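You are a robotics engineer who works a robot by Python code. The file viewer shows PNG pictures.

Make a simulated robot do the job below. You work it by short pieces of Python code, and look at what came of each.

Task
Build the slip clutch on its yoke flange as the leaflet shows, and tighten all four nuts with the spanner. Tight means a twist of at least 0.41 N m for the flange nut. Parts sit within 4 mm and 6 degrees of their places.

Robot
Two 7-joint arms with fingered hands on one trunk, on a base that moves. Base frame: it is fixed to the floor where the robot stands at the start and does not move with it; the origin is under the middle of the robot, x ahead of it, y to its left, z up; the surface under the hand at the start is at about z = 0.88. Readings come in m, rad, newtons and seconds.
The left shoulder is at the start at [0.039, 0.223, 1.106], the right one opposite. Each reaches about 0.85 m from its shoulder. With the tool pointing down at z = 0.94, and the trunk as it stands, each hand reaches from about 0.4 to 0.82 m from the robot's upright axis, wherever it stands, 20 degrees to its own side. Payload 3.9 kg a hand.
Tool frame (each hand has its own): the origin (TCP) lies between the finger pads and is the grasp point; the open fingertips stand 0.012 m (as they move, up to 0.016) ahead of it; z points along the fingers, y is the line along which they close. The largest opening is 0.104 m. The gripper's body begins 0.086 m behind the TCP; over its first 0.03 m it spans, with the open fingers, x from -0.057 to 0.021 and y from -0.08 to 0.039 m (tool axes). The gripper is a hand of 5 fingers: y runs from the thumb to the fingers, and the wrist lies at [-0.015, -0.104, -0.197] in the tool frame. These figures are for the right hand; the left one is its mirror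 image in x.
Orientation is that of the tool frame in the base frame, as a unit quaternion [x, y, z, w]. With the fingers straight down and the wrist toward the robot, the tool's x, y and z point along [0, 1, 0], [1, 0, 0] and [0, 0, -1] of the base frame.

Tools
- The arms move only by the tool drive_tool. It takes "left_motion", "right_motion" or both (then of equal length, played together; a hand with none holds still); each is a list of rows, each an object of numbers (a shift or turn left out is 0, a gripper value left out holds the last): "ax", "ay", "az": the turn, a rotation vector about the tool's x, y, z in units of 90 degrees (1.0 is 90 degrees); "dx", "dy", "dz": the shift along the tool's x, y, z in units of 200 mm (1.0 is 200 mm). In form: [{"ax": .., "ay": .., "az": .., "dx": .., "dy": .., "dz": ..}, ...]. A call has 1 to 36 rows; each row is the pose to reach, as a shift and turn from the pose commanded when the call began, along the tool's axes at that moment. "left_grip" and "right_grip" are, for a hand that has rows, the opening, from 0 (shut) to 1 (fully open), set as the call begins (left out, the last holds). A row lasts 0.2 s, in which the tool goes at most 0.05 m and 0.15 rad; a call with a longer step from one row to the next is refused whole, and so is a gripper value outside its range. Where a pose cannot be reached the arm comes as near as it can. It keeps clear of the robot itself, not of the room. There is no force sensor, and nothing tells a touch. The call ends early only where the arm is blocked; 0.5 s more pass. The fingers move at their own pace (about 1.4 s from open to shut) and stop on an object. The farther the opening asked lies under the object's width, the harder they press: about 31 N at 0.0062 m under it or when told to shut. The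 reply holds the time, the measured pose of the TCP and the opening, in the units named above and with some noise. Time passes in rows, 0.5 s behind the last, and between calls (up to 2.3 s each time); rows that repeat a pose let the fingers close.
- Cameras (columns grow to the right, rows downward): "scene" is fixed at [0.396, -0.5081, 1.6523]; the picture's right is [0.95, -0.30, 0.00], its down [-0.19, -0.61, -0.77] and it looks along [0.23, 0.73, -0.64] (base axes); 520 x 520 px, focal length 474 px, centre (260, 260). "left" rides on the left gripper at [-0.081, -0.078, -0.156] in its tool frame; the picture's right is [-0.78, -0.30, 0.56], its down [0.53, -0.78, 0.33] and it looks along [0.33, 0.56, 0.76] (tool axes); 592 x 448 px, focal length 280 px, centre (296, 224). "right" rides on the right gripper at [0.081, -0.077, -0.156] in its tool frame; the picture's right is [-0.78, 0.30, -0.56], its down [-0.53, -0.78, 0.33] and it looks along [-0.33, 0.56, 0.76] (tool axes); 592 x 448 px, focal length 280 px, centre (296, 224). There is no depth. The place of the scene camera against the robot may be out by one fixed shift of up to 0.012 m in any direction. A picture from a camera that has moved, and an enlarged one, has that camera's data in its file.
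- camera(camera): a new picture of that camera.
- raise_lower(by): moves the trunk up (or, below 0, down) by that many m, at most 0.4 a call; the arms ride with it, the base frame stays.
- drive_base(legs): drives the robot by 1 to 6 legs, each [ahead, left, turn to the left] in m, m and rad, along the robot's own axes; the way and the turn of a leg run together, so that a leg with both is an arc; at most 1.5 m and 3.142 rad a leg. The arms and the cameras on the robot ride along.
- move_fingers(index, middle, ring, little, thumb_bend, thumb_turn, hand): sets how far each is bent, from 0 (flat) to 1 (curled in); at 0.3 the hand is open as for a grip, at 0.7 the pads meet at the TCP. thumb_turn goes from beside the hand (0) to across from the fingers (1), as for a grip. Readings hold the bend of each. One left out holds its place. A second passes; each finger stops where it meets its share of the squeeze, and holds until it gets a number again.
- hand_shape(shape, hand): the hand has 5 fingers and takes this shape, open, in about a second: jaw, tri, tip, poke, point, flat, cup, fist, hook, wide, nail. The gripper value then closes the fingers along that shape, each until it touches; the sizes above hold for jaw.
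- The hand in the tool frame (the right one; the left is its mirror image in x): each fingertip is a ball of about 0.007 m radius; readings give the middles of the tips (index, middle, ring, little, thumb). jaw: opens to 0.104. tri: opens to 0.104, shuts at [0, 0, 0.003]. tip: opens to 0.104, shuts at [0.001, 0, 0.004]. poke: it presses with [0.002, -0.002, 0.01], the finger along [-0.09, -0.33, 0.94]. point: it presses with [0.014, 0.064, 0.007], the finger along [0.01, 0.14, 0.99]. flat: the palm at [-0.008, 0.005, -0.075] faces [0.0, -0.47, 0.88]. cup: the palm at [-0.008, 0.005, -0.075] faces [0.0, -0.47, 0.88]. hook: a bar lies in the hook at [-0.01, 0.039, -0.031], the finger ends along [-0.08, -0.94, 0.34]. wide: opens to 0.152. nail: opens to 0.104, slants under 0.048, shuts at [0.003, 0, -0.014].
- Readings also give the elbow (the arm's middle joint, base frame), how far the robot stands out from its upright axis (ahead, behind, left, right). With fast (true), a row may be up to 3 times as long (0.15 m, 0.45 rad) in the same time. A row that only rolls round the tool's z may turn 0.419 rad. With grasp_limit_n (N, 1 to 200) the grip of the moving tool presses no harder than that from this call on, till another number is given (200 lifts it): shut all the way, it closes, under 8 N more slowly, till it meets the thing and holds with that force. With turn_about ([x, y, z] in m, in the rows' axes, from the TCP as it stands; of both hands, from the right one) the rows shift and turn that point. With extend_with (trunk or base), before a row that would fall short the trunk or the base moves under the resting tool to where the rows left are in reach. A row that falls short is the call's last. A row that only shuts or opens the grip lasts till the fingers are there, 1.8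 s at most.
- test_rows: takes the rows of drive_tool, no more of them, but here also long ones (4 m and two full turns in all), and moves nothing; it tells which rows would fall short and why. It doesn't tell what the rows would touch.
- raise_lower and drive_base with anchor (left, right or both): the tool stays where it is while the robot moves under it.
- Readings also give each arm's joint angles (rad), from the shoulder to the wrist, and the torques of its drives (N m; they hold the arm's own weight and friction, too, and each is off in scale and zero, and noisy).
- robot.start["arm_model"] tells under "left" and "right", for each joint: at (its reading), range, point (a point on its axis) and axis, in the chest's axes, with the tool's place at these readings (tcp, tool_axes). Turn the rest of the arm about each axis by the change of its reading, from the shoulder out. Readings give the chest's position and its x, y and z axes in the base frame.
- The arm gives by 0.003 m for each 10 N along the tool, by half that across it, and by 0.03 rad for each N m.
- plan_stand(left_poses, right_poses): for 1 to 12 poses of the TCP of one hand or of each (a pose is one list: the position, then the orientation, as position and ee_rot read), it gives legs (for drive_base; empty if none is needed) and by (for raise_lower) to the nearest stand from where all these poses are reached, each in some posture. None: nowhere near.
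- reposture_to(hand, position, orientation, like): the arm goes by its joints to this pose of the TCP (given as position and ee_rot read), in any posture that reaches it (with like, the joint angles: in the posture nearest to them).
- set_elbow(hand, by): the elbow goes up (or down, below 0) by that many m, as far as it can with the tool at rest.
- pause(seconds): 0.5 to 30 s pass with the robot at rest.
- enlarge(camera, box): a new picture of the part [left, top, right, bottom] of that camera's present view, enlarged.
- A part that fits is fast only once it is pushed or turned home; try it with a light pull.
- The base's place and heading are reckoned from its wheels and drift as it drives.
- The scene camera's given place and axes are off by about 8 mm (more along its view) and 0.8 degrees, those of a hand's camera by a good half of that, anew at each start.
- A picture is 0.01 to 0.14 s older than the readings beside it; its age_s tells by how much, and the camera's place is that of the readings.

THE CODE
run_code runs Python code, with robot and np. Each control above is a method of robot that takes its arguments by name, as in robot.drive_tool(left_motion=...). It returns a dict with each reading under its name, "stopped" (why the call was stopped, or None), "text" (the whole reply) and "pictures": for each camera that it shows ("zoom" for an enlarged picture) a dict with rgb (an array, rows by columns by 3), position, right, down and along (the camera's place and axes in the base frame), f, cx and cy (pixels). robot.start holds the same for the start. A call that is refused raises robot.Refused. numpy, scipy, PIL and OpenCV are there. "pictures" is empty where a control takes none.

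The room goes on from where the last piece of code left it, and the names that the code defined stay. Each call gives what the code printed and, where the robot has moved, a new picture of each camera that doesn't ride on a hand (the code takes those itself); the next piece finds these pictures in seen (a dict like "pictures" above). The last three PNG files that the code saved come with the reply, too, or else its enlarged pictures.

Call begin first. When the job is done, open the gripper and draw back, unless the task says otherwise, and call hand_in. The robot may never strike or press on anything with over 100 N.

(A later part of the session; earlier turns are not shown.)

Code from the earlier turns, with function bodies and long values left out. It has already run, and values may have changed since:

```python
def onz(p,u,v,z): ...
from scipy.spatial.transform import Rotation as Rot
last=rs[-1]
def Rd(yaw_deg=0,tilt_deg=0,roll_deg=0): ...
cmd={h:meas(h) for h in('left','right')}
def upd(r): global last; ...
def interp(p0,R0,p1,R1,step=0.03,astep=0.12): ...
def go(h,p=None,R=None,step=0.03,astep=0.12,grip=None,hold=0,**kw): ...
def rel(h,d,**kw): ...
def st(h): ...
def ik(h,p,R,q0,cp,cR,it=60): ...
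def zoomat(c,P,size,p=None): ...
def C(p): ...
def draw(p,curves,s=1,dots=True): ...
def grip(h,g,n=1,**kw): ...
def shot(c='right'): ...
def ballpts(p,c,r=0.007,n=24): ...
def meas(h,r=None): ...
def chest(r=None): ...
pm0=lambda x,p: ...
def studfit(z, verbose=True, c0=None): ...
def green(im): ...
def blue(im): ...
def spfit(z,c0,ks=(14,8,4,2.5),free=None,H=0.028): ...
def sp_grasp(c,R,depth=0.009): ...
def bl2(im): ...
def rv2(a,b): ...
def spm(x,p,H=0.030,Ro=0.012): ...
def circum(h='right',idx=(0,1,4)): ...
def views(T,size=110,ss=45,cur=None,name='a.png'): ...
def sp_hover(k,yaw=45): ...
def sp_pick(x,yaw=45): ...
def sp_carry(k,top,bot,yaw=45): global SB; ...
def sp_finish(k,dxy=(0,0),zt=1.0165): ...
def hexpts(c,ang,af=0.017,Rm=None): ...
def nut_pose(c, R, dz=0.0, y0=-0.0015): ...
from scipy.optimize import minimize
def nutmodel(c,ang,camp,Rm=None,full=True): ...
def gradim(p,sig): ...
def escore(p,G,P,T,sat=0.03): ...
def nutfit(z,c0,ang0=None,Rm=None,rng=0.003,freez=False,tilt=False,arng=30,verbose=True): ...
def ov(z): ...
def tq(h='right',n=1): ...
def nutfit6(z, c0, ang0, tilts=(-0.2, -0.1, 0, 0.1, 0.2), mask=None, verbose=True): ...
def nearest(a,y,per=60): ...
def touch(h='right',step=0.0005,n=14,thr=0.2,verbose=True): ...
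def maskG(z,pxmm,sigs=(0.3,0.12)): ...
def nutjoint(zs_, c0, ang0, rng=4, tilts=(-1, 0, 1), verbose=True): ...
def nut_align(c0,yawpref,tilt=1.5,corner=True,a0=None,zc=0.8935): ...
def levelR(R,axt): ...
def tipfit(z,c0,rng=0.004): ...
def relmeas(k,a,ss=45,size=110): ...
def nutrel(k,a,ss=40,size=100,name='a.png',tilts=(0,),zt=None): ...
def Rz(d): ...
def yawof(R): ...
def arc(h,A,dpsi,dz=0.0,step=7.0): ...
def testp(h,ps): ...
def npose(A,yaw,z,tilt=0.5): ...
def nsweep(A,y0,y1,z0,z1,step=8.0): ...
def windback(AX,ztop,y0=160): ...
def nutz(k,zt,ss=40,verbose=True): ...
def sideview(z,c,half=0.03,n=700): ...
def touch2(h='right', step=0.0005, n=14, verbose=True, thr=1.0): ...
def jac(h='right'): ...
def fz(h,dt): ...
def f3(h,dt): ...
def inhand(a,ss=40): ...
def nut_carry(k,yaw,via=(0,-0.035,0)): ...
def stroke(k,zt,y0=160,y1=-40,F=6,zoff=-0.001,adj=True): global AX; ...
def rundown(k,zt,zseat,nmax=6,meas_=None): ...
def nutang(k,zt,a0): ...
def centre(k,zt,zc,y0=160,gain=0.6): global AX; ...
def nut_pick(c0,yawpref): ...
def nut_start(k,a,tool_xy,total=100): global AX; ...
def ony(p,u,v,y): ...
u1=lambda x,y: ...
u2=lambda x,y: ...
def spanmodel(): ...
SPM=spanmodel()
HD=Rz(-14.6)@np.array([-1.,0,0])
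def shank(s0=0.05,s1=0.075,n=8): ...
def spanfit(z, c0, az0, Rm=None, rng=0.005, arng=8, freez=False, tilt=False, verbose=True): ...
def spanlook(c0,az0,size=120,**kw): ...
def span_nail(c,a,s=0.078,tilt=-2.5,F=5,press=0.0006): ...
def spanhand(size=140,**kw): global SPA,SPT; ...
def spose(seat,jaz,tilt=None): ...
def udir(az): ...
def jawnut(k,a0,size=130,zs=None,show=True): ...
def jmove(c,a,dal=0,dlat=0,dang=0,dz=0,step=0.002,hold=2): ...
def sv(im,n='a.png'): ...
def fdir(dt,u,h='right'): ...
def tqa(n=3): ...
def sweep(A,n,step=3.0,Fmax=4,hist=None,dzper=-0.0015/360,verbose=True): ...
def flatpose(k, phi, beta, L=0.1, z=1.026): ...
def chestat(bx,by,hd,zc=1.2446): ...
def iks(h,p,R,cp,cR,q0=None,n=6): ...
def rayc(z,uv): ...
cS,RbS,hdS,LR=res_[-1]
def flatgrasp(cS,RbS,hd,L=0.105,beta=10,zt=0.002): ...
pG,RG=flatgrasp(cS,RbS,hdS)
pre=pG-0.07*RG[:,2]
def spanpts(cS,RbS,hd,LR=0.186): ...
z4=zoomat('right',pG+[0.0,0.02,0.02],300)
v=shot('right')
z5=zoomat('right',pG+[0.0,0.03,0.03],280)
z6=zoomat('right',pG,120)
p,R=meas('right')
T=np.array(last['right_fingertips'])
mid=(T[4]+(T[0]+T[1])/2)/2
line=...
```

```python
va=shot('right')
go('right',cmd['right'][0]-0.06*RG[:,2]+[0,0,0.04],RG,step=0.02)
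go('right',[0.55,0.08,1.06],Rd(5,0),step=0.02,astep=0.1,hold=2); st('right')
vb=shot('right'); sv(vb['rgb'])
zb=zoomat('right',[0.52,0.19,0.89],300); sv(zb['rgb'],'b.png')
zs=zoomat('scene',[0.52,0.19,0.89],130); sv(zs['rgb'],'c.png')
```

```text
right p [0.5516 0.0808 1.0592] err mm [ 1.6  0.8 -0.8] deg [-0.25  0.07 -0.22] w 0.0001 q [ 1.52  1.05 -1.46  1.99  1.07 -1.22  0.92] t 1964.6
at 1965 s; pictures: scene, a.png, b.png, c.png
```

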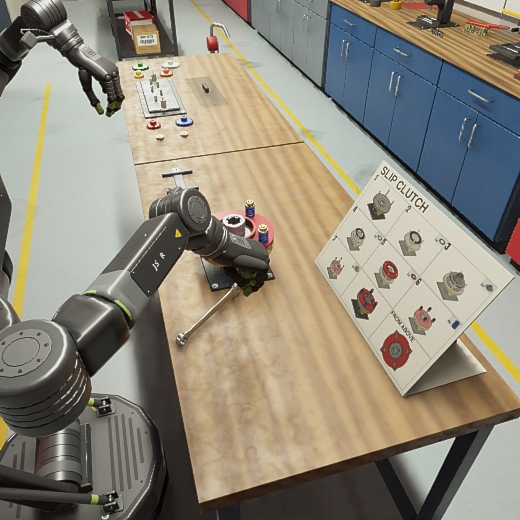

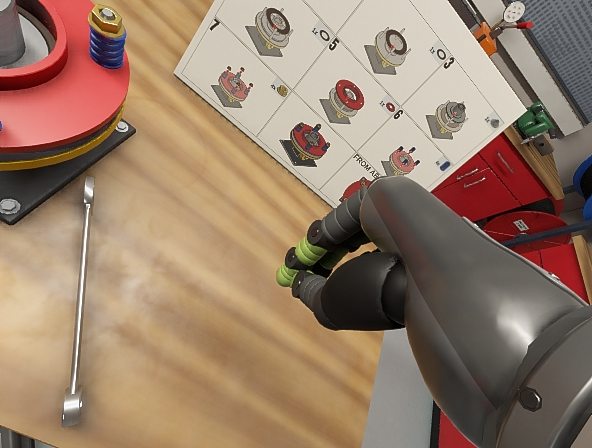

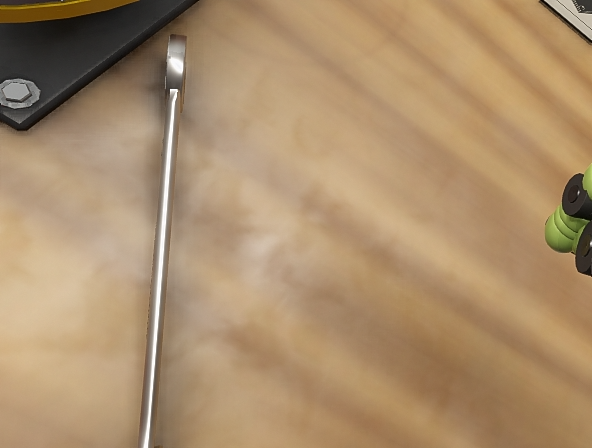

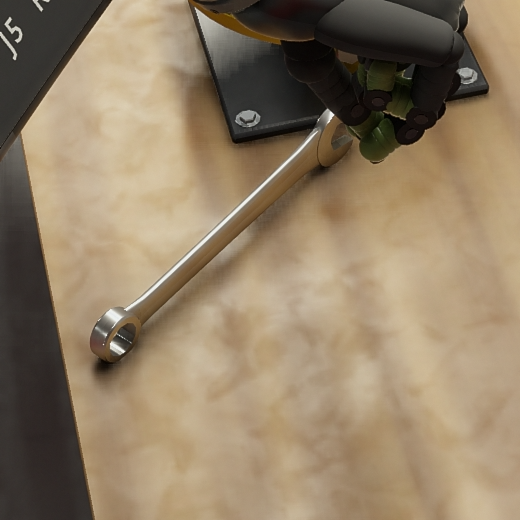

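```python
print('ring',onz(C(zs),116,334,0.896),'head',onz(C(vb),89,190,0.918),'ring w',onz(C(vb),72,407,0.909))
zc1=zoomat('right',[0.575,0.255,0.90],100); zc2=zoomat('right',[0.43,0.15,0.90],100)
go('right',[0.56,0.03,1.03],Rd(-20,0),step=0.02,astep=0.1,hold=2); st('right')
vc=shot('right'); zc=zoomat('right',[0.50,0.20,0.90],330); sv(zc['rgb'])
zs=zoomat('scene',[0.50,0.20,0.90],100); sv(zs['rgb'],'b.png')
sv(np.hstack([zc1['rgb'],zc2['rgb']]),'c.png')
```

```text
ring [0.4277 0.1397 0.896 ] head [0.5748 0.2465 0.918 ] ring w [0.4285 0.1411 0.909 ]
right p [0.5614 0.0303 1.0282] err mm [ 1.4  0.3 -1.8] deg [ 0.22  0.29 -0.04] w 0.0001 q [ 1.5   1.05 -1.53  1.95  0.91 -1.36  1.31] t 1966.2
at 1966 s; pictures: scene, a.png, b.png, c.png
```

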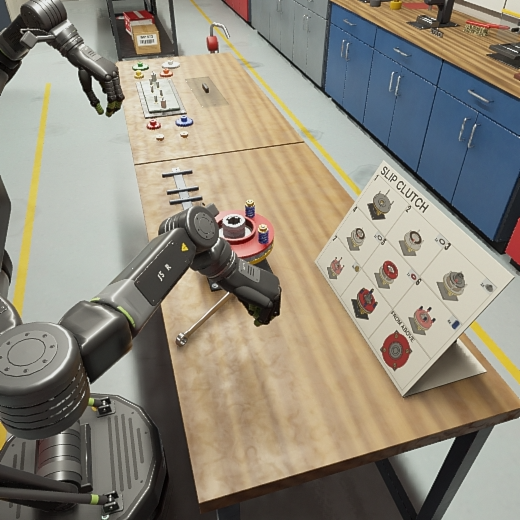

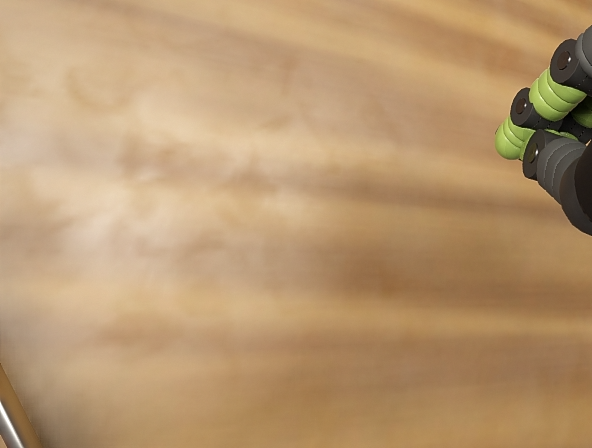

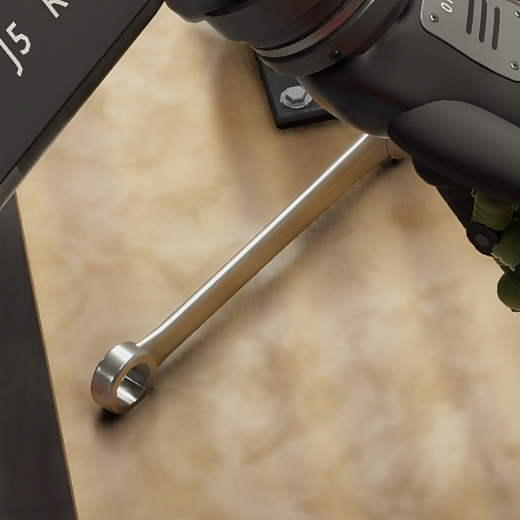

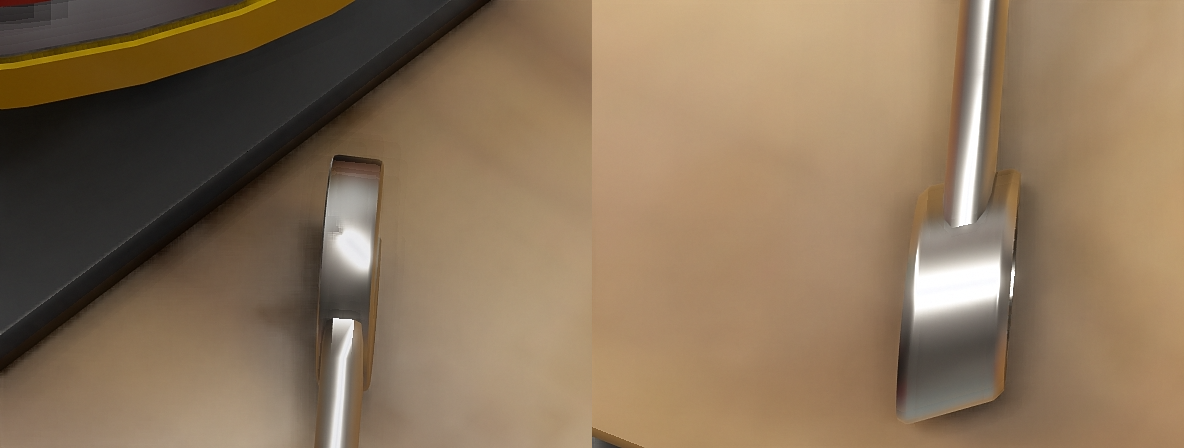

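```python
Pr=onz(C(zc2),963-592,290,0.909); Ph=onz(C(zc1),352,250,0.919); print(Pr,Ph)
d=Ph-Pr; haz=np.degrees(np.arctan2(d[1],d[0])); print(haz,np.linalg.norm(d[:2]))
ringc=np.r_[Pr[:2],0.8955]; hv=udir(haz)+[0,0,0.0055/0.186]; hv/=np.linalg.norm(hv); seat=ringc+0.186*hv
def flatg(G,hv,yv,beta=5,zt=0.002):
    z0=np.cross(hv,yv); b=np.radians(beta); R=np.column_stack([np.cos(b)*hv-np.sin(b)*z0,yv,np.sin(b)*hv+np.cos(b)*z0]); return G-R@[0,0,zt],R
pG,RG=flatg(seat-0.108*hv,hv,udir(haz-90)); print(pG,RG)
pre=pG-0.10*RG[:,2]
ps=interp(*cmd['right'],pre,RG,0.03,0.12)+interp(pre,RG,pG,RG,0.02,0.1); print(pre,testp('right',ps))
cp,cR=chest()
for hd in (0,-15,-30):
    for bs in ((0.0626,0.328),(0.0,0.40),(0.05,0.45)):
        cp,cR=chestat(*bs,hd); print(hd,bs,ik('right',pG,RG,last['right_joint angles'],cp,cR,it=100))
```

```text
[0.4296 0.1414 0.909 ] [0.5727 0.2443 0.919 ]
35.7167554097738 0.1762801461057342
[0.4927 0.1868 0.8998] [[ 0.8064  0.5838  0.0946]
 [ 0.5798 -0.8119  0.068 ]
 [ 0.1166  0.     -0.9932]]
[0.4833 0.18   0.9991] every row is in reach
0 (0.0626, 0.328) (array([ 1.1771,  0.5398, -1.62  ,  1.9562,  0.6374, -1.8726,  2.3772]), True)
0 (0.0, 0.4) (array([ 1.2248,  0.685 , -1.6047,  1.8087,  0.6429, -1.6538,  2.174 ]), True)
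0 (0.05, 0.45) (array([ 1.1991,  0.891 , -1.6313,  2.0195,  0.6041, -1.6397,  2.2039]), True)
-15 (0.0626, 0.328) (array([ 1.2069,  0.2593, -1.642 ,  1.752 ,  0.6099, -1.7827,  2.2114]), True)
-15 (0.0, 0.4) (array([ 1.252 ,  0.3546, -1.6155,  1.5677,  0.6298, -1.5737,  2.0172]), True)
-15 (0.05, 0.45) (array([ 1.2353,  0.5655, -1.6291,  1.8007,  0.6022, -1.5824,  2.0451]), True)
-30 (0.0626, 0.328) (array([ 1.2178, -0.0105, -1.6707,  1.5485,  0.5927, -1.6706,  2.056 ]), True)
-30 (0.0, 0.4) (array([ 1.2602,  0.0306, -1.6339,  1.3064,  0.6273, -1.4594,  1.8575]), True)
-30 (0.05, 0.45) (array([ 1.255 ,  0.2515, -1.6412,  1.5669,  0.6057, -1.4864,  1.8896]), True)
at 1966 s; pictures: scene
```

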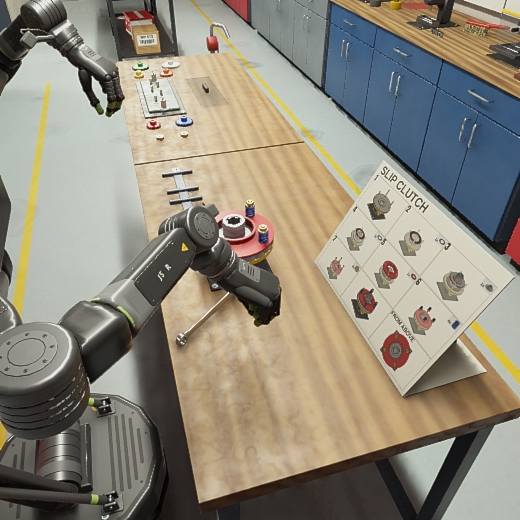

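```python
grip('right',0.3,2)
go('right',pre,RG,step=0.02,astep=0.1); go('right',pG-0.035*RG[:,2],RG,step=0.015,hold=2); st('right')
yv=udir(haz-90)
def bodyR(hv,nv,chir):
    # body frame with z = nv (face towards the thumb); chir=1: original top
    hd=np.array([HD[0],HD[1]*chir,0]); a=np.arctan2(-hd[1],-hd[0]); R0=np.column_stack([hv,np.cross(nv,hv),nv]); return R0@Rz(-np.degrees(a)),hd
z4=zoomat('right',pG+0.04*hv,300)
ims=[]
for chir in (1,-1):
    Rb,hd=bodyR(hv,-yv,chir); ims.append(draw(z4,spanpts(seat-0.003*yv,Rb,hd)+[pG[None]]))
sv(np.hstack(ims))
zs=zoomat('scene',[0.50,0.22,0.96],170); sv(zs['rgb'],'b.png')
```

```text
right p [0.4894 0.1863 0.9346] err mm [-0.   1.9  0. ] deg [0.06 0.21 0.11] w 0.0298 q [ 1.47  0.52 -1.85  2.01  0.88 -1.77  2.53] t 1971.8
at 1972 s; pictures: scene, a.png, b.png
```

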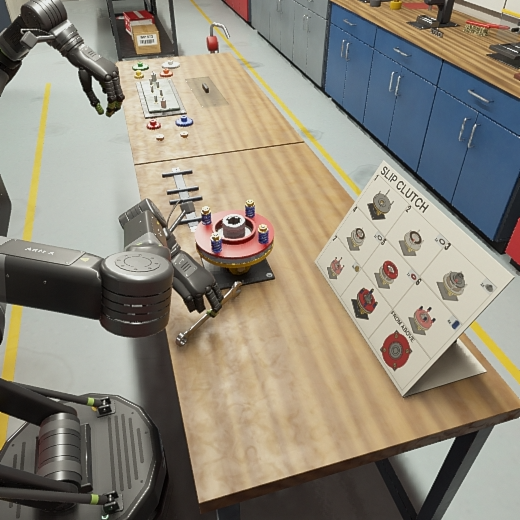

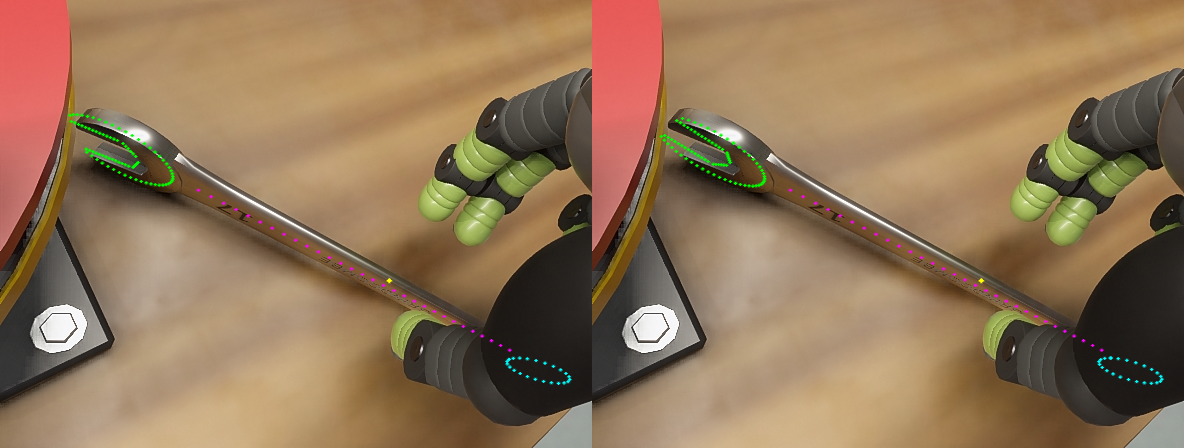

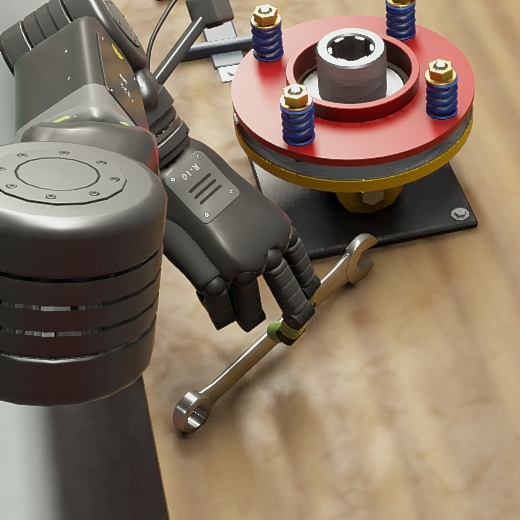

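```python
go('right',pG-0.012*RG[:,2],RG,step=0.008,hold=1); go('right',pG,RG,step=0.004,hold=3); st('right')
Rb,hd=bodyR(hv,-yv,1)
z5=zoomat('right',seat,110); z6=zoomat('right',pG+0.01*hv,130); zs=zoomat('scene',pG+0.03*hv,75)
def fit6(zl,c0,Rb0,fr=range(6),rng=0.006,verbose=True,hd=HD,shk=True):
    # head outline of the seen face; x: shift (mm, body axes) and turn (2 deg units)
    P0,T0=SPM; info=[(C(z),C(z)['f']/np.linalg.norm(C(z)['position']-c0)/1000) for z in zl]
    def un(x):
        Rr=Rb0@Rot.from_rotvec(np.radians(2*x[3:6])).as_matrix(); return c0+Rb0@x[:3]/1000,Rr
    def sc(x,Gs):
        c,Rr=un(x); return np.mean([escore(p,G,P0@Rr.T+c,T0@Rr.T) for (p,_),G in zip(info,Gs)])
    Gs=[gradim(z,max(1.0,0.4*px)) for z,(_,px) in zip(zl,info)]; g=np.arange(-rng,rng+1e-9,0.0008)*1000
    x=np.array(max([(sc(np.array([a,b,0,0,0,0.]),Gs),a,b,0,0,0,0) for a in g for b in g])[1:],float); fr=list(fr)
    for sg in (0.35,0.14):
        Gs=[gradim(z,max(0.8,sg*px)) for z,(_,px) in zip(zl,info)]
        def f(y):
            xx=x.copy(); xx[fr]=y; return -sc(xx,Gs)
        y0=x[fr]; s=minimize(f,y0,method='Nelder-Mead',options=dict(initial_simplex=np.vstack([y0,y0+np.eye(len(fr))*sg*1.5]),xatol=0.005,fatol=1e-5,maxfev=3000)); x[fr]=s.x
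    c,Rr=un(x)
    for z in zl: z['ov']=P0@Rr.T+c
    if verbose: print('fit6',x.round(2),'c',c.round(4),'score',round(-s.fun,2))
    return c,Rr
cf,Rf=fit6([z5],seat-0.003*yv-0.004*hv,Rb,fr=[0,1,5],rng=0.007)
p,R=meas('right'); print('handle in tool',(R.T@(cf+Rf@(HD*0.105+[0,0,-0.003])-p)*1000).round(1))
T=np.array(last['right_fingertips'])
sv(ov(z5)); sv(draw(z6,spanpts(cf,Rf,HD)+[ballpts(z6,p+R@T[i]) for i in (0,1,4)]),'b.png'); sv(draw(zs,spanpts(cf+0.006*yv,Rf,HD)+[ballpts(zs,p+R@T[i]) for i in (0,1,4)]),'c.png')
```

```text
right p [0.4921 0.1867 0.8989] err mm [-0.6 -0.1 -0.9] deg [0.06 0.21 0.11] w 0.0298 q [ 1.4   0.5  -1.88  1.94  0.8  -1.72  2.53] t 1975.0
fit6 [1.69 3.25 0.   0.   0.   0.15] c [0.5763 0.2506 0.8973] score 0.72
handle in tool [0.2 0.3 4.2]
at 1975 s; pictures: scene, a.png, b.png, c.png
```

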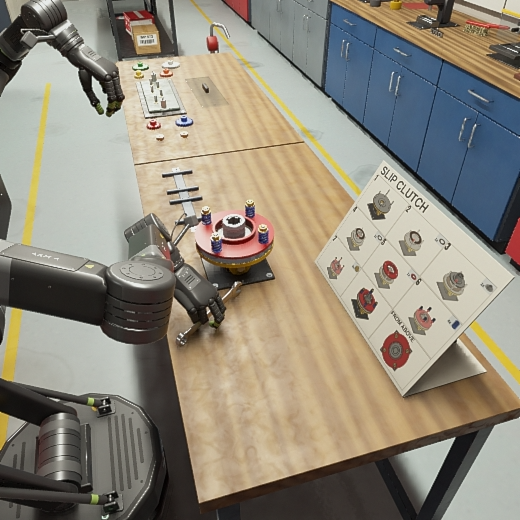

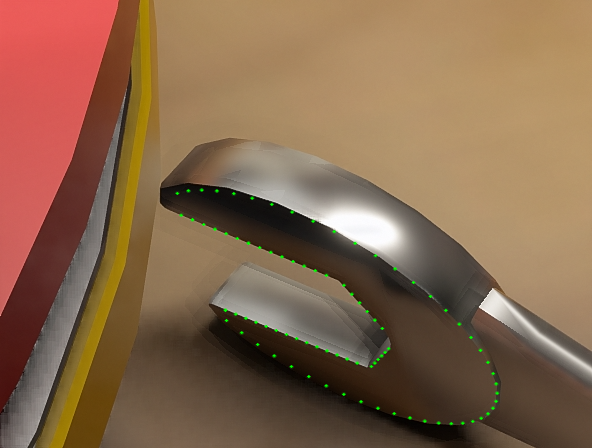

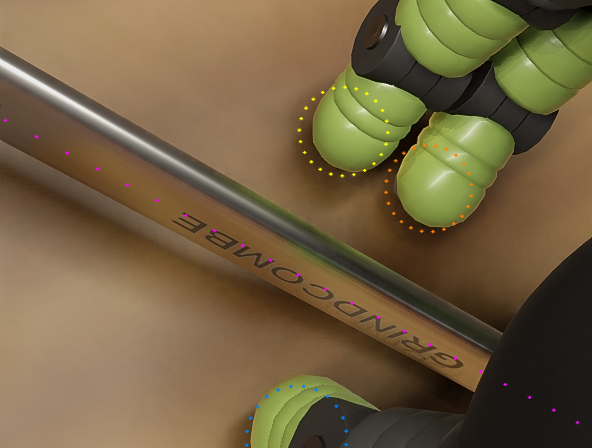

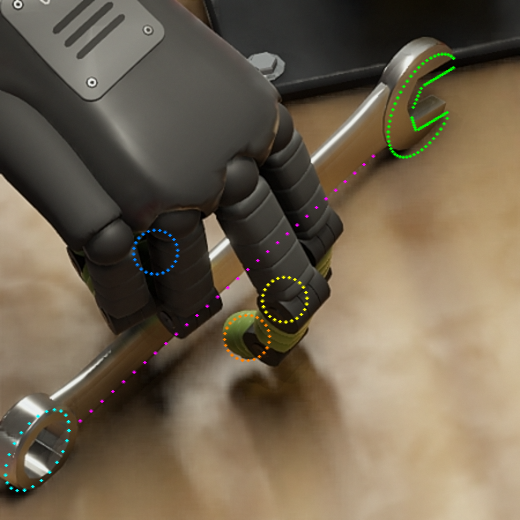

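```python
go('right',pG-0.0014*RG[:,1]-0.0005*RG[:,2],RG,hold=1)
grip('right',0.13,2,grasp_limit_n=8); print(last['right_fingertips'],last['right_width'])
z6=zoomat('right',pG+0.01*hv,130); sv(z6['rgb'])
grip('right',0.07,2); print(last['right_fingertips'],last['right_width'])
z6=zoomat('right',pG+0.01*hv,130); sv(z6['rgb'],'b.png')
```

```text
[[0.0093, 0.0136, 0.0045], [-0.0087, 0.014, 0.0036], [-0.0251, -0.0071, -0.0549], [-0.0363, -0.0091, -0.0622], [-0.0002, -0.0133, 0.0025]] 0.015
[[0.0085, 0.0111, 0.0035], [-0.0092, 0.011, 0.0039], [-0.0251, -0.0071, -0.0549], [-0.0362, -0.008, -0.0621], [-0.0005, -0.0121, 0.0028]] 0.008
at 1978 s; pictures: scene, a.png, b.png
```

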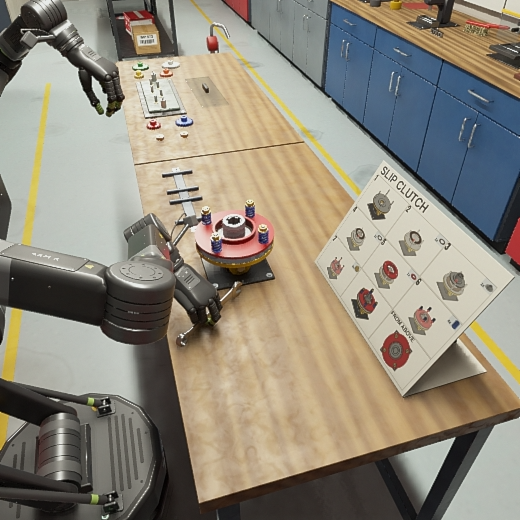

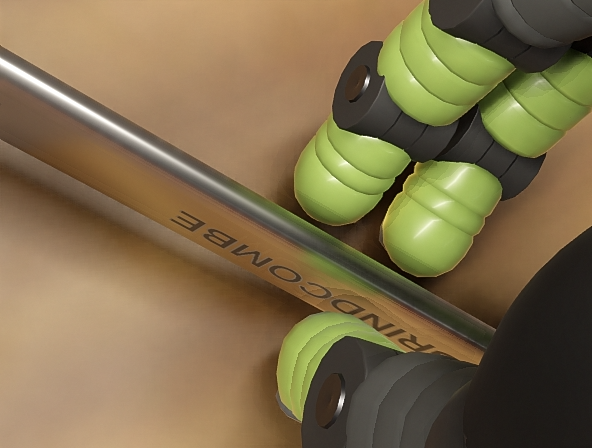

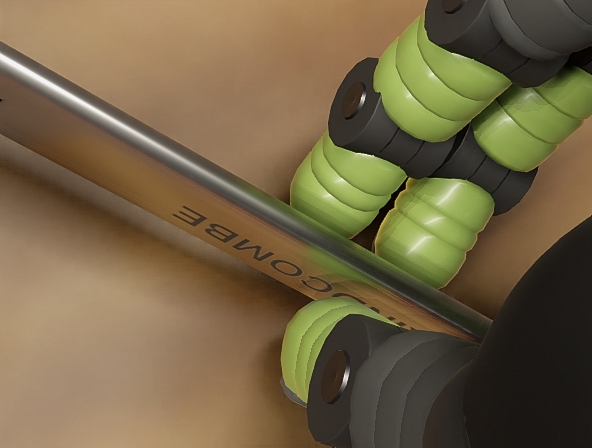

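```python
def ft(): T=np.array(last['right_fingertips'])*1000; print('tips',T[0].round(1),T[1].round(1),T[4].round(1),'w',last['right_width'],last['right_bend'])
grip('right',0.0,3,grasp_limit_n=7); ft()
z6=zoomat('right',pG+0.01*hv,130); sv(z6['rgb'])
grip('right',0.0,3,grasp_limit_n=14); ft()
z6=zoomat('right',pG+0.01*hv,130); sv(z6['rgb'],'b.png')
```

```text
tips [8.4 8.  4.9] [-8.6  8.3  4. ] [ 0.2 -8.1  3.3] w 0.002 [0.69, 0.69, 1.0, 1.0, 0.69, 1.0]
tips [7.6 7.2 3.6] [-8.4  6.8  3.8] [ 0.2 -8.1  3.3] w 0.0011 [0.7, 0.7, 1.0, 1.0, 0.69, 1.0]
at 1981 s; pictures: scene, a.png, b.png
```

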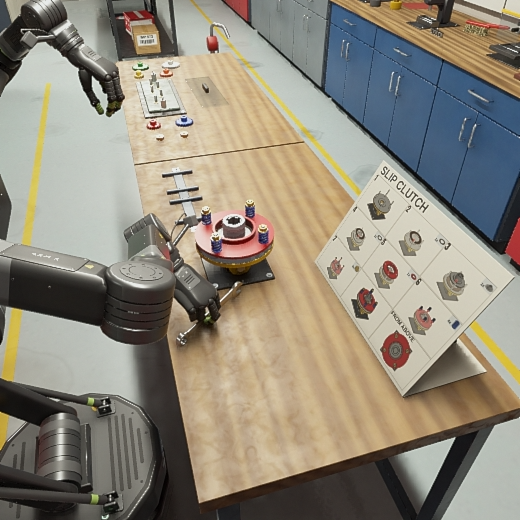

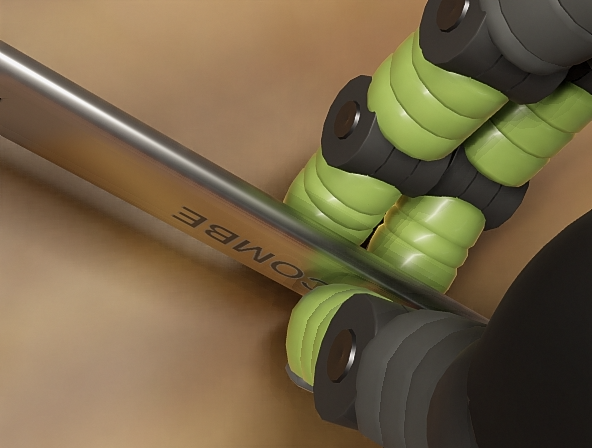

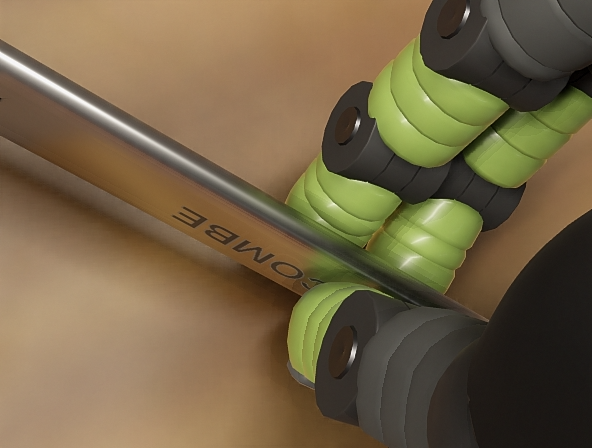

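```python
grip('right',0.0,3,grasp_limit_n=25); ft()
def intool(c,Rr):
    p,R=meas('right'); return R.T@(c-p),R.T@Rr
p,R=meas('right'); c0,Rb0=intool(cf,Rf); c0=c0+np.array([0,-0.003-c0[1],0]); print(c0,Rb0)
GC,GR=c0,Rb0
def hand6(fr=range(6),size=100,rng=0.004,update=True):
    global GC,GR
    p,R=meas('right'); z=zoomat('right',p+R@GC,size); c,Rr=fit6([z],p+R@GC,R@GR,fr=fr,rng=rng,verbose=False); gc,gr=intool(c,Rr)
    print('in tool',(gc*1000).round(1),'jaw dir',gr[:,0].round(3),'normal',gr[:,2].round(3),'handle at x=0',((gc+gr@HD*(gc[0]/-(gr@HD)[0])+gr@[0,0,-0.003])*1000).round(1))
    if update: GC,GR=gc,gr
    return z
z=hand6(update=False); 
rel('right',[0,0,0.01],step=0.003,hold=3); ft(); z=hand6(update=False); sv(ov(z))
upd(robot.pause(seconds=5)); z=hand6(update=False)
zs=zoomat('scene',pG,110); sv(zs['rgb'],'b.png')
```

```text
tips [8.8 6.7 3.8] [-8.6  7.2  4.5] [ 0.2 -8.1  3.3] w 0.0 [0.7, 0.7, 1.0, 1.0, 0.7, 1.0]
[ 0.1055 -0.003   0.0137] [[ 0.9411 -0.3381  0.0016]
 [ 0.0025  0.0024 -1.    ]
 [ 0.3381  0.9411  0.0031]]
in tool [105.1  -2.1  10.5] jaw dir [ 0.94  -0.007  0.342] normal [ 0.003 -1.    -0.03 ] handle at x=0 [-0.   0.8  0.7]
tips [8.8 6.7 3.8] [-7.7  7.   3.7] [ 0.2 -8.1  3.3] w 0.0 [0.7, 0.7, 1.0, 1.0, 0.7, 1.0]
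in tool [105.   -4.   10.5] jaw dir [0.928 0.005 0.373] normal [ 0.022 -0.999 -0.04 ] handle at x=0 [-0.1 -2.7 -2.9]
in tool [100.8  -3.6  16.7] jaw dir [ 0.943 -0.034  0.33 ] normal [-0.029 -0.999 -0.019] handle at x=0 [0.1 2.5 8.6]
at 1988 s; pictures: scene, a.png, b.png
```

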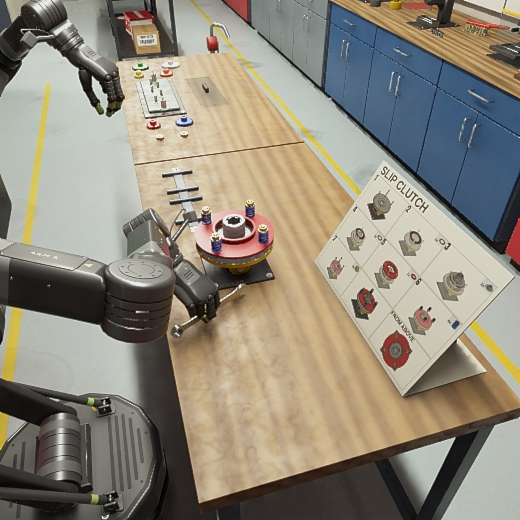

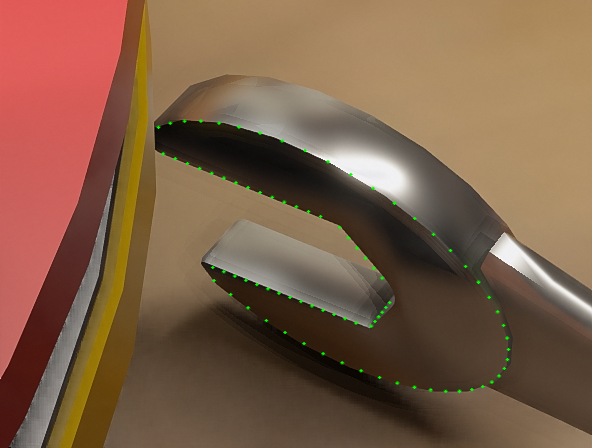

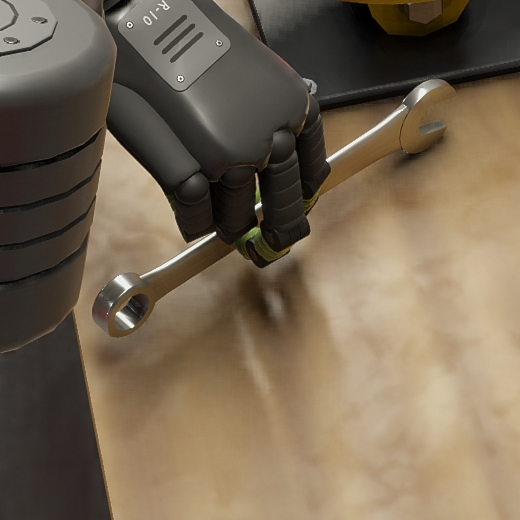

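```python
z=hand6(update=False,rng=0.008); sv(ov(z))
upd(robot.pause(seconds=3)); z=hand6(update=False,rng=0.008); sv(ov(z),'b.png'); ft()
z6=zoomat('right',meas('right')[0]+0.01*hv,130); sv(z6['rgb'],'c.png')
```

```text
in tool [96.9 -2.3 19.5] jaw dir [0.927 0.07  0.367] normal [ 0.055 -0.997  0.052] handle at x=0 [-0.2 -5.3  7.4]
in tool [103.8  -2.3  19.6] jaw dir [0.934 0.023 0.358] normal [ 0.044 -0.998 -0.05 ] handle at x=0 [-0.1 -3.3  8.2]
tips [3.2 4.9 3.3] [-6.7  7.1  4.5] [-1.9 -7.7  2.9] w 0.0011 [0.71, 0.7, 1.0, 1.0, 0.7, 1.0]
at 1991 s; pictures: scene, a.png, b.png, c.png
```

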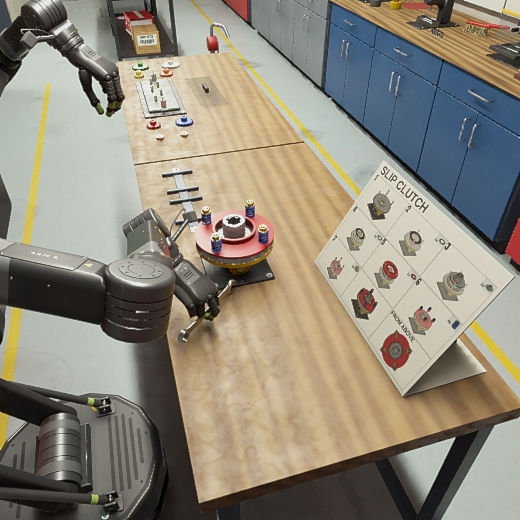

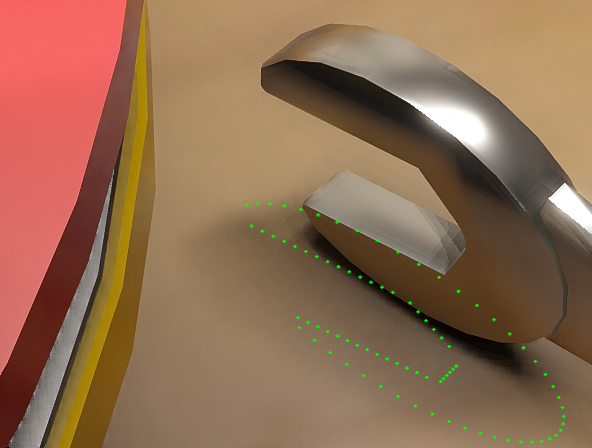

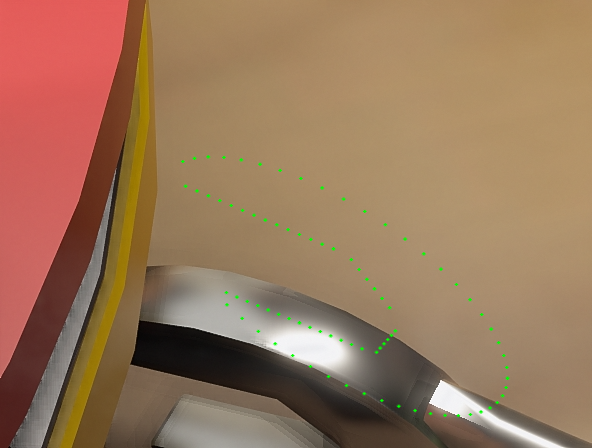

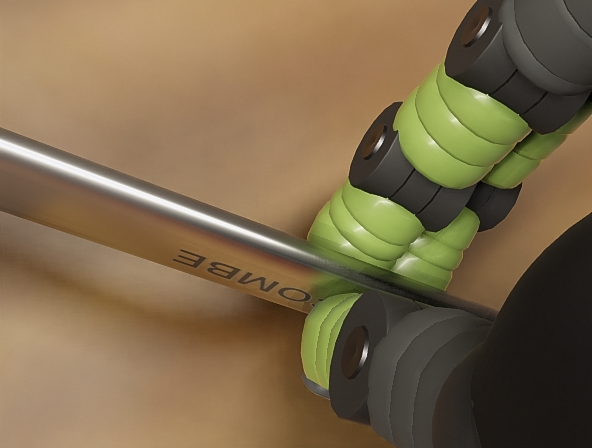

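```python
ims=[]
for i in range(6):
    upd(robot.pause(seconds=0.7)); ft(); p,R=meas('right'); ims.append(zoomat('right',p+0.04*hv,330)['rgb'])
sv(np.vstack([np.hstack(ims[:3]),np.hstack(ims[3:])]))
zs=zoomat('scene',pG,110); sv(zs['rgb'],'b.png')
```

```text
tips [8.7 4.9 3.6] [-6.1  7.1  3.6] [-0.4 -8.2  3. ] w 0.0 [0.71, 0.7, 1.0, 1.0, 0.7, 1.0]
tips [8.7 4.9 3.6] [-7.3  6.5  3.6] [-0.4 -8.2  3. ] w 0.0 [0.71, 0.7, 1.0, 1.0, 0.7, 1.0]
tips [10.8  4.9  3.3] [-7.8  7.6  4.3] [ 1.3 -7.3  3.7] w 0.0 [0.71, 0.7, 1.0, 1.0, 0.7, 1.0]
tips [10.8  4.9  3.3] [-7.8  7.6  4.3] [ 1.3 -7.3  3.7] w 0.0 [0.71, 0.7, 1.0, 1.0, 0.7, 1.0]
tips [10.8  4.9  3.3] [-7.8  7.6  4.3] [ 1.3 -7.3  3.7] w 0.0 [0.71, 0.7, 1.0, 1.0, 0.7, 1.0]
tips [10.8  4.9  3.3] [-7.8  7.6  4.3] [ 1.3 -7.3  3.7] w 0.0 [0.71, 0.7, 1.0, 1.0, 0.7, 1.0]
at 1995 s; pictures: scene, a.png, b.png
```

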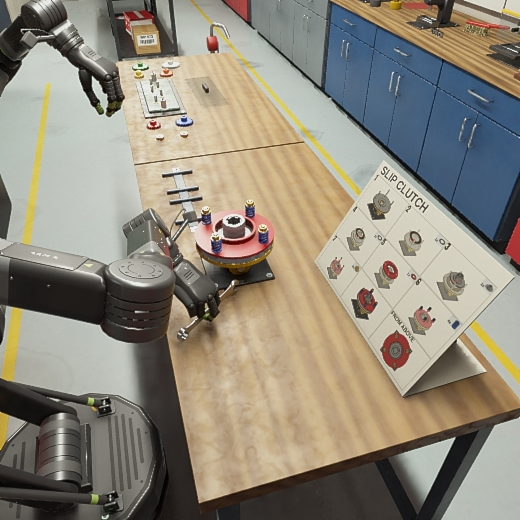

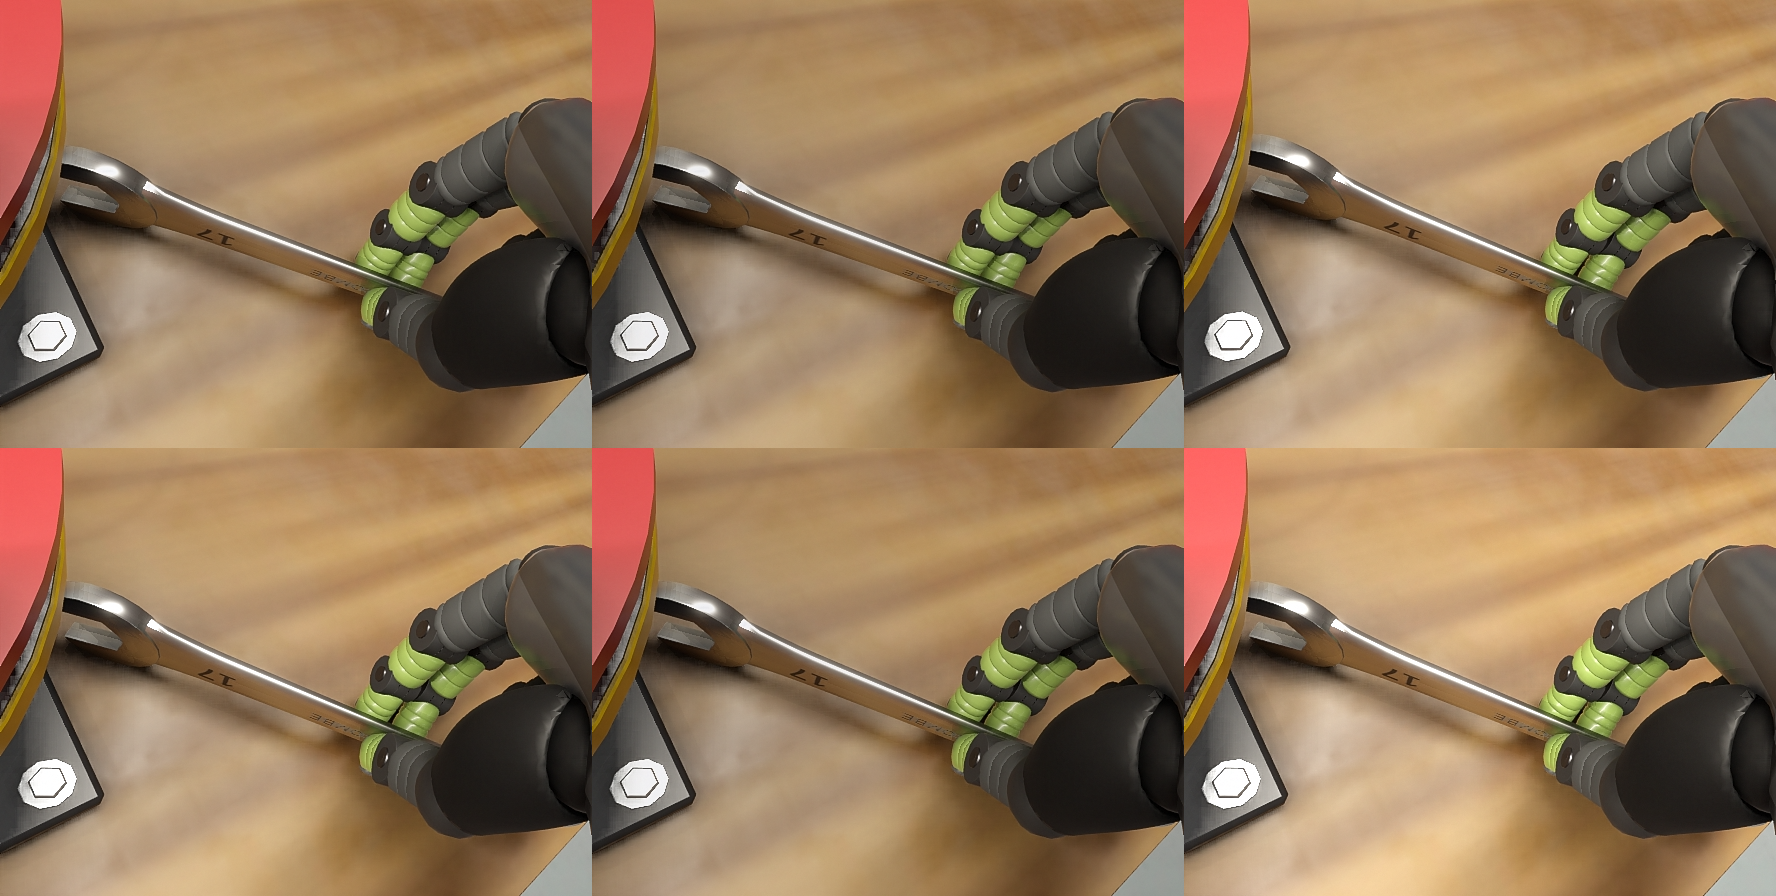

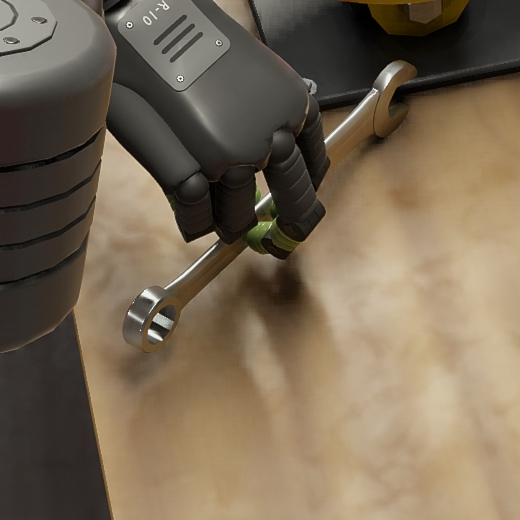

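```python
grip('right',0.0,2,grasp_limit_n=8); ft()
rel('right',[0,0,-0.0085],step=0.002,hold=2); ft()
grip('right',0.06,3); ft()
grip('right',0.12,3); ft()
p,R=meas('right'); z=zoomat('right',p+0.04*hv,330); sv(z['rgb'])
zs=zoomat('scene',pG,110); sv(zs['rgb'],'b.png')
```

```text
tips [7.8 7.2 4.2] [-8.2  5.4  2.8] [ 3.8 -8.2  2.7] w 0.0 [0.68, 0.71, 1.0, 1.0, 0.7, 1.0]
tips [7.8 7.2 4.2] [-7.6  7.5  3.8] [ 1.  -8.5  3. ] w 0.0003 [0.69, 0.7, 1.0, 1.0, 0.7, 1.0]
tips [ 8.1 10.3  3.8] [-8.  10.5  4.9] [  1.2 -11.8   3.6] w 0.0043 [0.67, 0.67, 1.0, 1.0, 0.68, 1.0]
tips [ 8.6 13.   4.1] [-8.9 13.1  3.9] [  0.9 -14.1   2.1] w 0.01 [0.65, 0.65, 0.96, 0.96, 0.66, 1.0]
at 2000 s; pictures: scene, a.png, b.png
```

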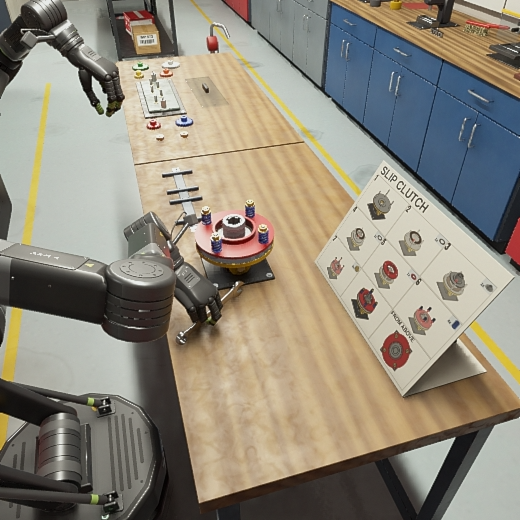

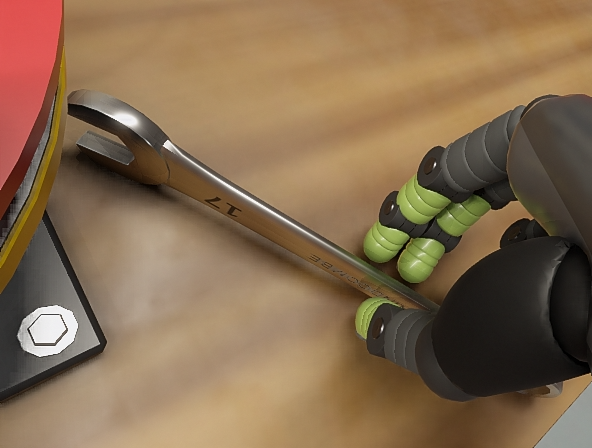

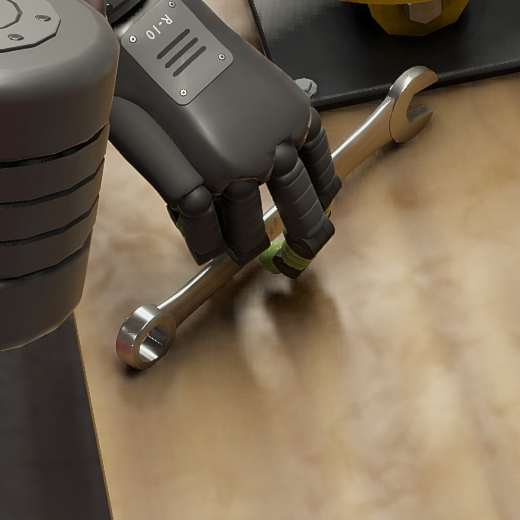

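```python
def mf_(**kw):
    r=upd(robot.move_fingers(hand='right',**kw)); ft(); return r
grip('right',0.12,1,grasp_limit_n=200)
mf_(index=0.66,middle=0.66,thumb_bend=0.66)
print(last['text'][:900])
p,R=meas('right'); z=zoomat('right',p+0.04*hv,330); sv(z['rgb'])
```

```text
tips [ 6.7 12.1  3.3] [-11.4  11.9   3.6] [  0.6 -13.7   3.5] w 0.0114 [0.66, 0.65, 0.95, 0.96, 0.67, 1.0]
t: 2001.6
left_position: [0.368, 0.6049, 1.2176]
left_ee_rot: [0.866, 0.499, 0.0, -0.002]
left_width: 0.0092
left_shape: tri
left_bend: [0.67, 0.67, 0.95, 0.96, 0.66, 1.0]
left_fingertips: [[-0.0084, 0.0104, 0.0038], [0.0077, 0.0114, 0.0039], [0.0243, -0.0067, -0.0564], [0.0354, -0.0082, -0.0615], [0.0004, -0.0121, 0.0025]]
left_joint angles: [2.004, 1.485, -1.286, 2.307, 1.854, -1.456, 0.394]
left_joint torques: [6.56, -4.39, 4.55, -3.37, -0.41, 0.61, 0.15]
left_elbow: [0.1204, 0.8746, 1.2683]
right_position: [0.4935, 0.1909, 0.9028]
right_ee_rot: [0.95, 0.307, 0.054, -0.019]
right_width: 0.0114
right_shape: fingers
right_bend: [0.66, 0.65, 0.95, 0.96, 0.67, 1.0]
right_fingertips: [[0.0067, 0.0121, 0.0033], [-0.0114, 0.0119, 0.0036], [-0.0247, -0.0069, -0.0564], [-0.0369, -0.008, -0.0605], [0.0006, -0.0137, 0.0035]]
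right_joint angles: [1.424, 0.492, -1.885, 1.953, 0.822, -1.728, 2.539]
at 2002 s; pictures: scene, a.png
```

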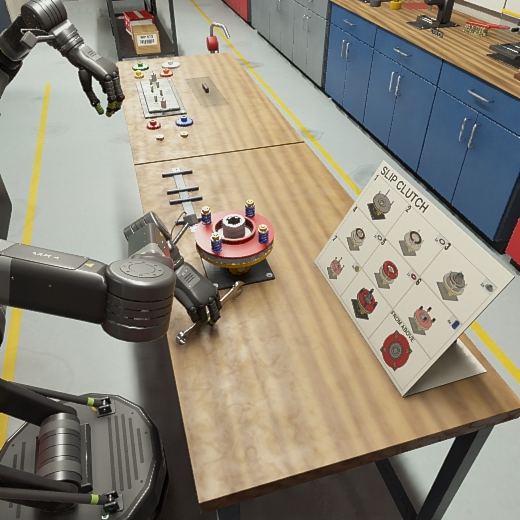

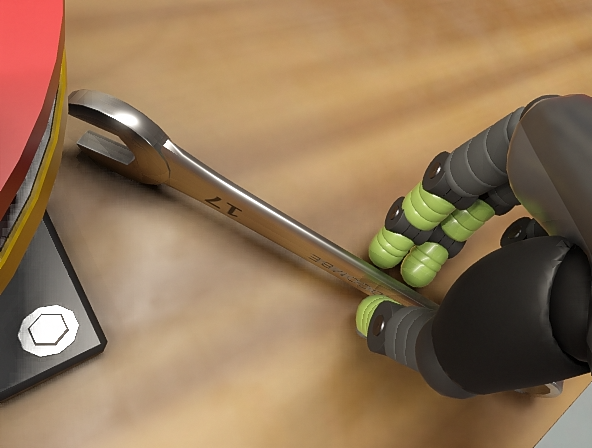

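```python
mf_(index=0.69,middle=0.69,thumb_bend=0.69)
mf_(index=0.705,middle=0.705,thumb_bend=0.705)
p,R=meas('right'); z=zoomat('right',p+0.04*hv,330); ims=[z['rgb']]
z=hand6(update=False,rng=0.008)
rel('right',[0,0,0.008],step=0.003,hold=3); ft(); 
for i in range(3):
    z=hand6(update=False,rng=0.008); p,R=meas('right'); ims.append(zoomat('right',p+0.04*hv,330)['rgb']); upd(robot.pause(seconds=2)); ft()
sv(np.vstack([np.hstack(ims[:2]),np.hstack(ims[2:])]))
zs=zoomat('scene',pG,110); sv(zs['rgb'],'b.png')
```

```text
tips [7.5 9.3 3.2] [-11.7   8.    3.6] [-0.9 -8.5  3.5] w 0.0044 [0.69, 0.69, 0.95, 0.96, 0.69, 1.0]
tips [4.4 7.2 4. ] [-12.    5.7   4.2] [ -1.1 -11.2   5. ] w 0.0047 [0.7, 0.7, 0.95, 0.96, 0.7, 1.0]
in tool [105.8  -2.7  11.6] jaw dir [0.953 0.027 0.302] normal [ 0.041 -0.998 -0.04 ] handle at x=0 [-0.1 -3.8  6.2]
tips [5.5 5.8 2.4] [-11.4   6.4   4. ] [ -0.8 -10.    1.9] w 0.0017 [0.71, 0.7, 0.95, 0.96, 0.66, 1.0]
in tool [102.2  -2.3  15.3] jaw dir [ 0.947 -0.019  0.321] normal [-0.017 -1.    -0.009] handle at x=0 [0.1 2.5 7.9]
tips [4.6 4.2 2.7] [-9.6  5.8  1.7] [-0.3 -8.   4.1] w 0.0002 [0.71, 0.71, 0.95, 0.96, 0.7, 1.0]
in tool [101.9  -3.1  14.5] jaw dir [ 0.929 -0.004  0.369] normal [-0.01  -1.     0.014] handle at x=0 [0.  0.8 1.8]
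tips [4.6 4.2 2.7] [-9.6  5.8  1.7] [-0.3 -8.   4.1] w 0.0002 [0.71, 0.71, 0.95, 0.96, 0.7, 1.0]
in tool [101.4  -2.7  15.3] jaw dir [ 0.933 -0.011  0.359] normal [-0.014 -1.     0.005] handle at x=0 [0.  1.6 3.8]
tips [4.6 4.2 2.7] [-9.6  5.8  1.7] [-0.3 -8.   4.1] w 0.0002 [0.71, 0.71, 0.95, 0.96, 0.7, 1.0]
at 2012 s; pictures: scene, a.png, b.png
```

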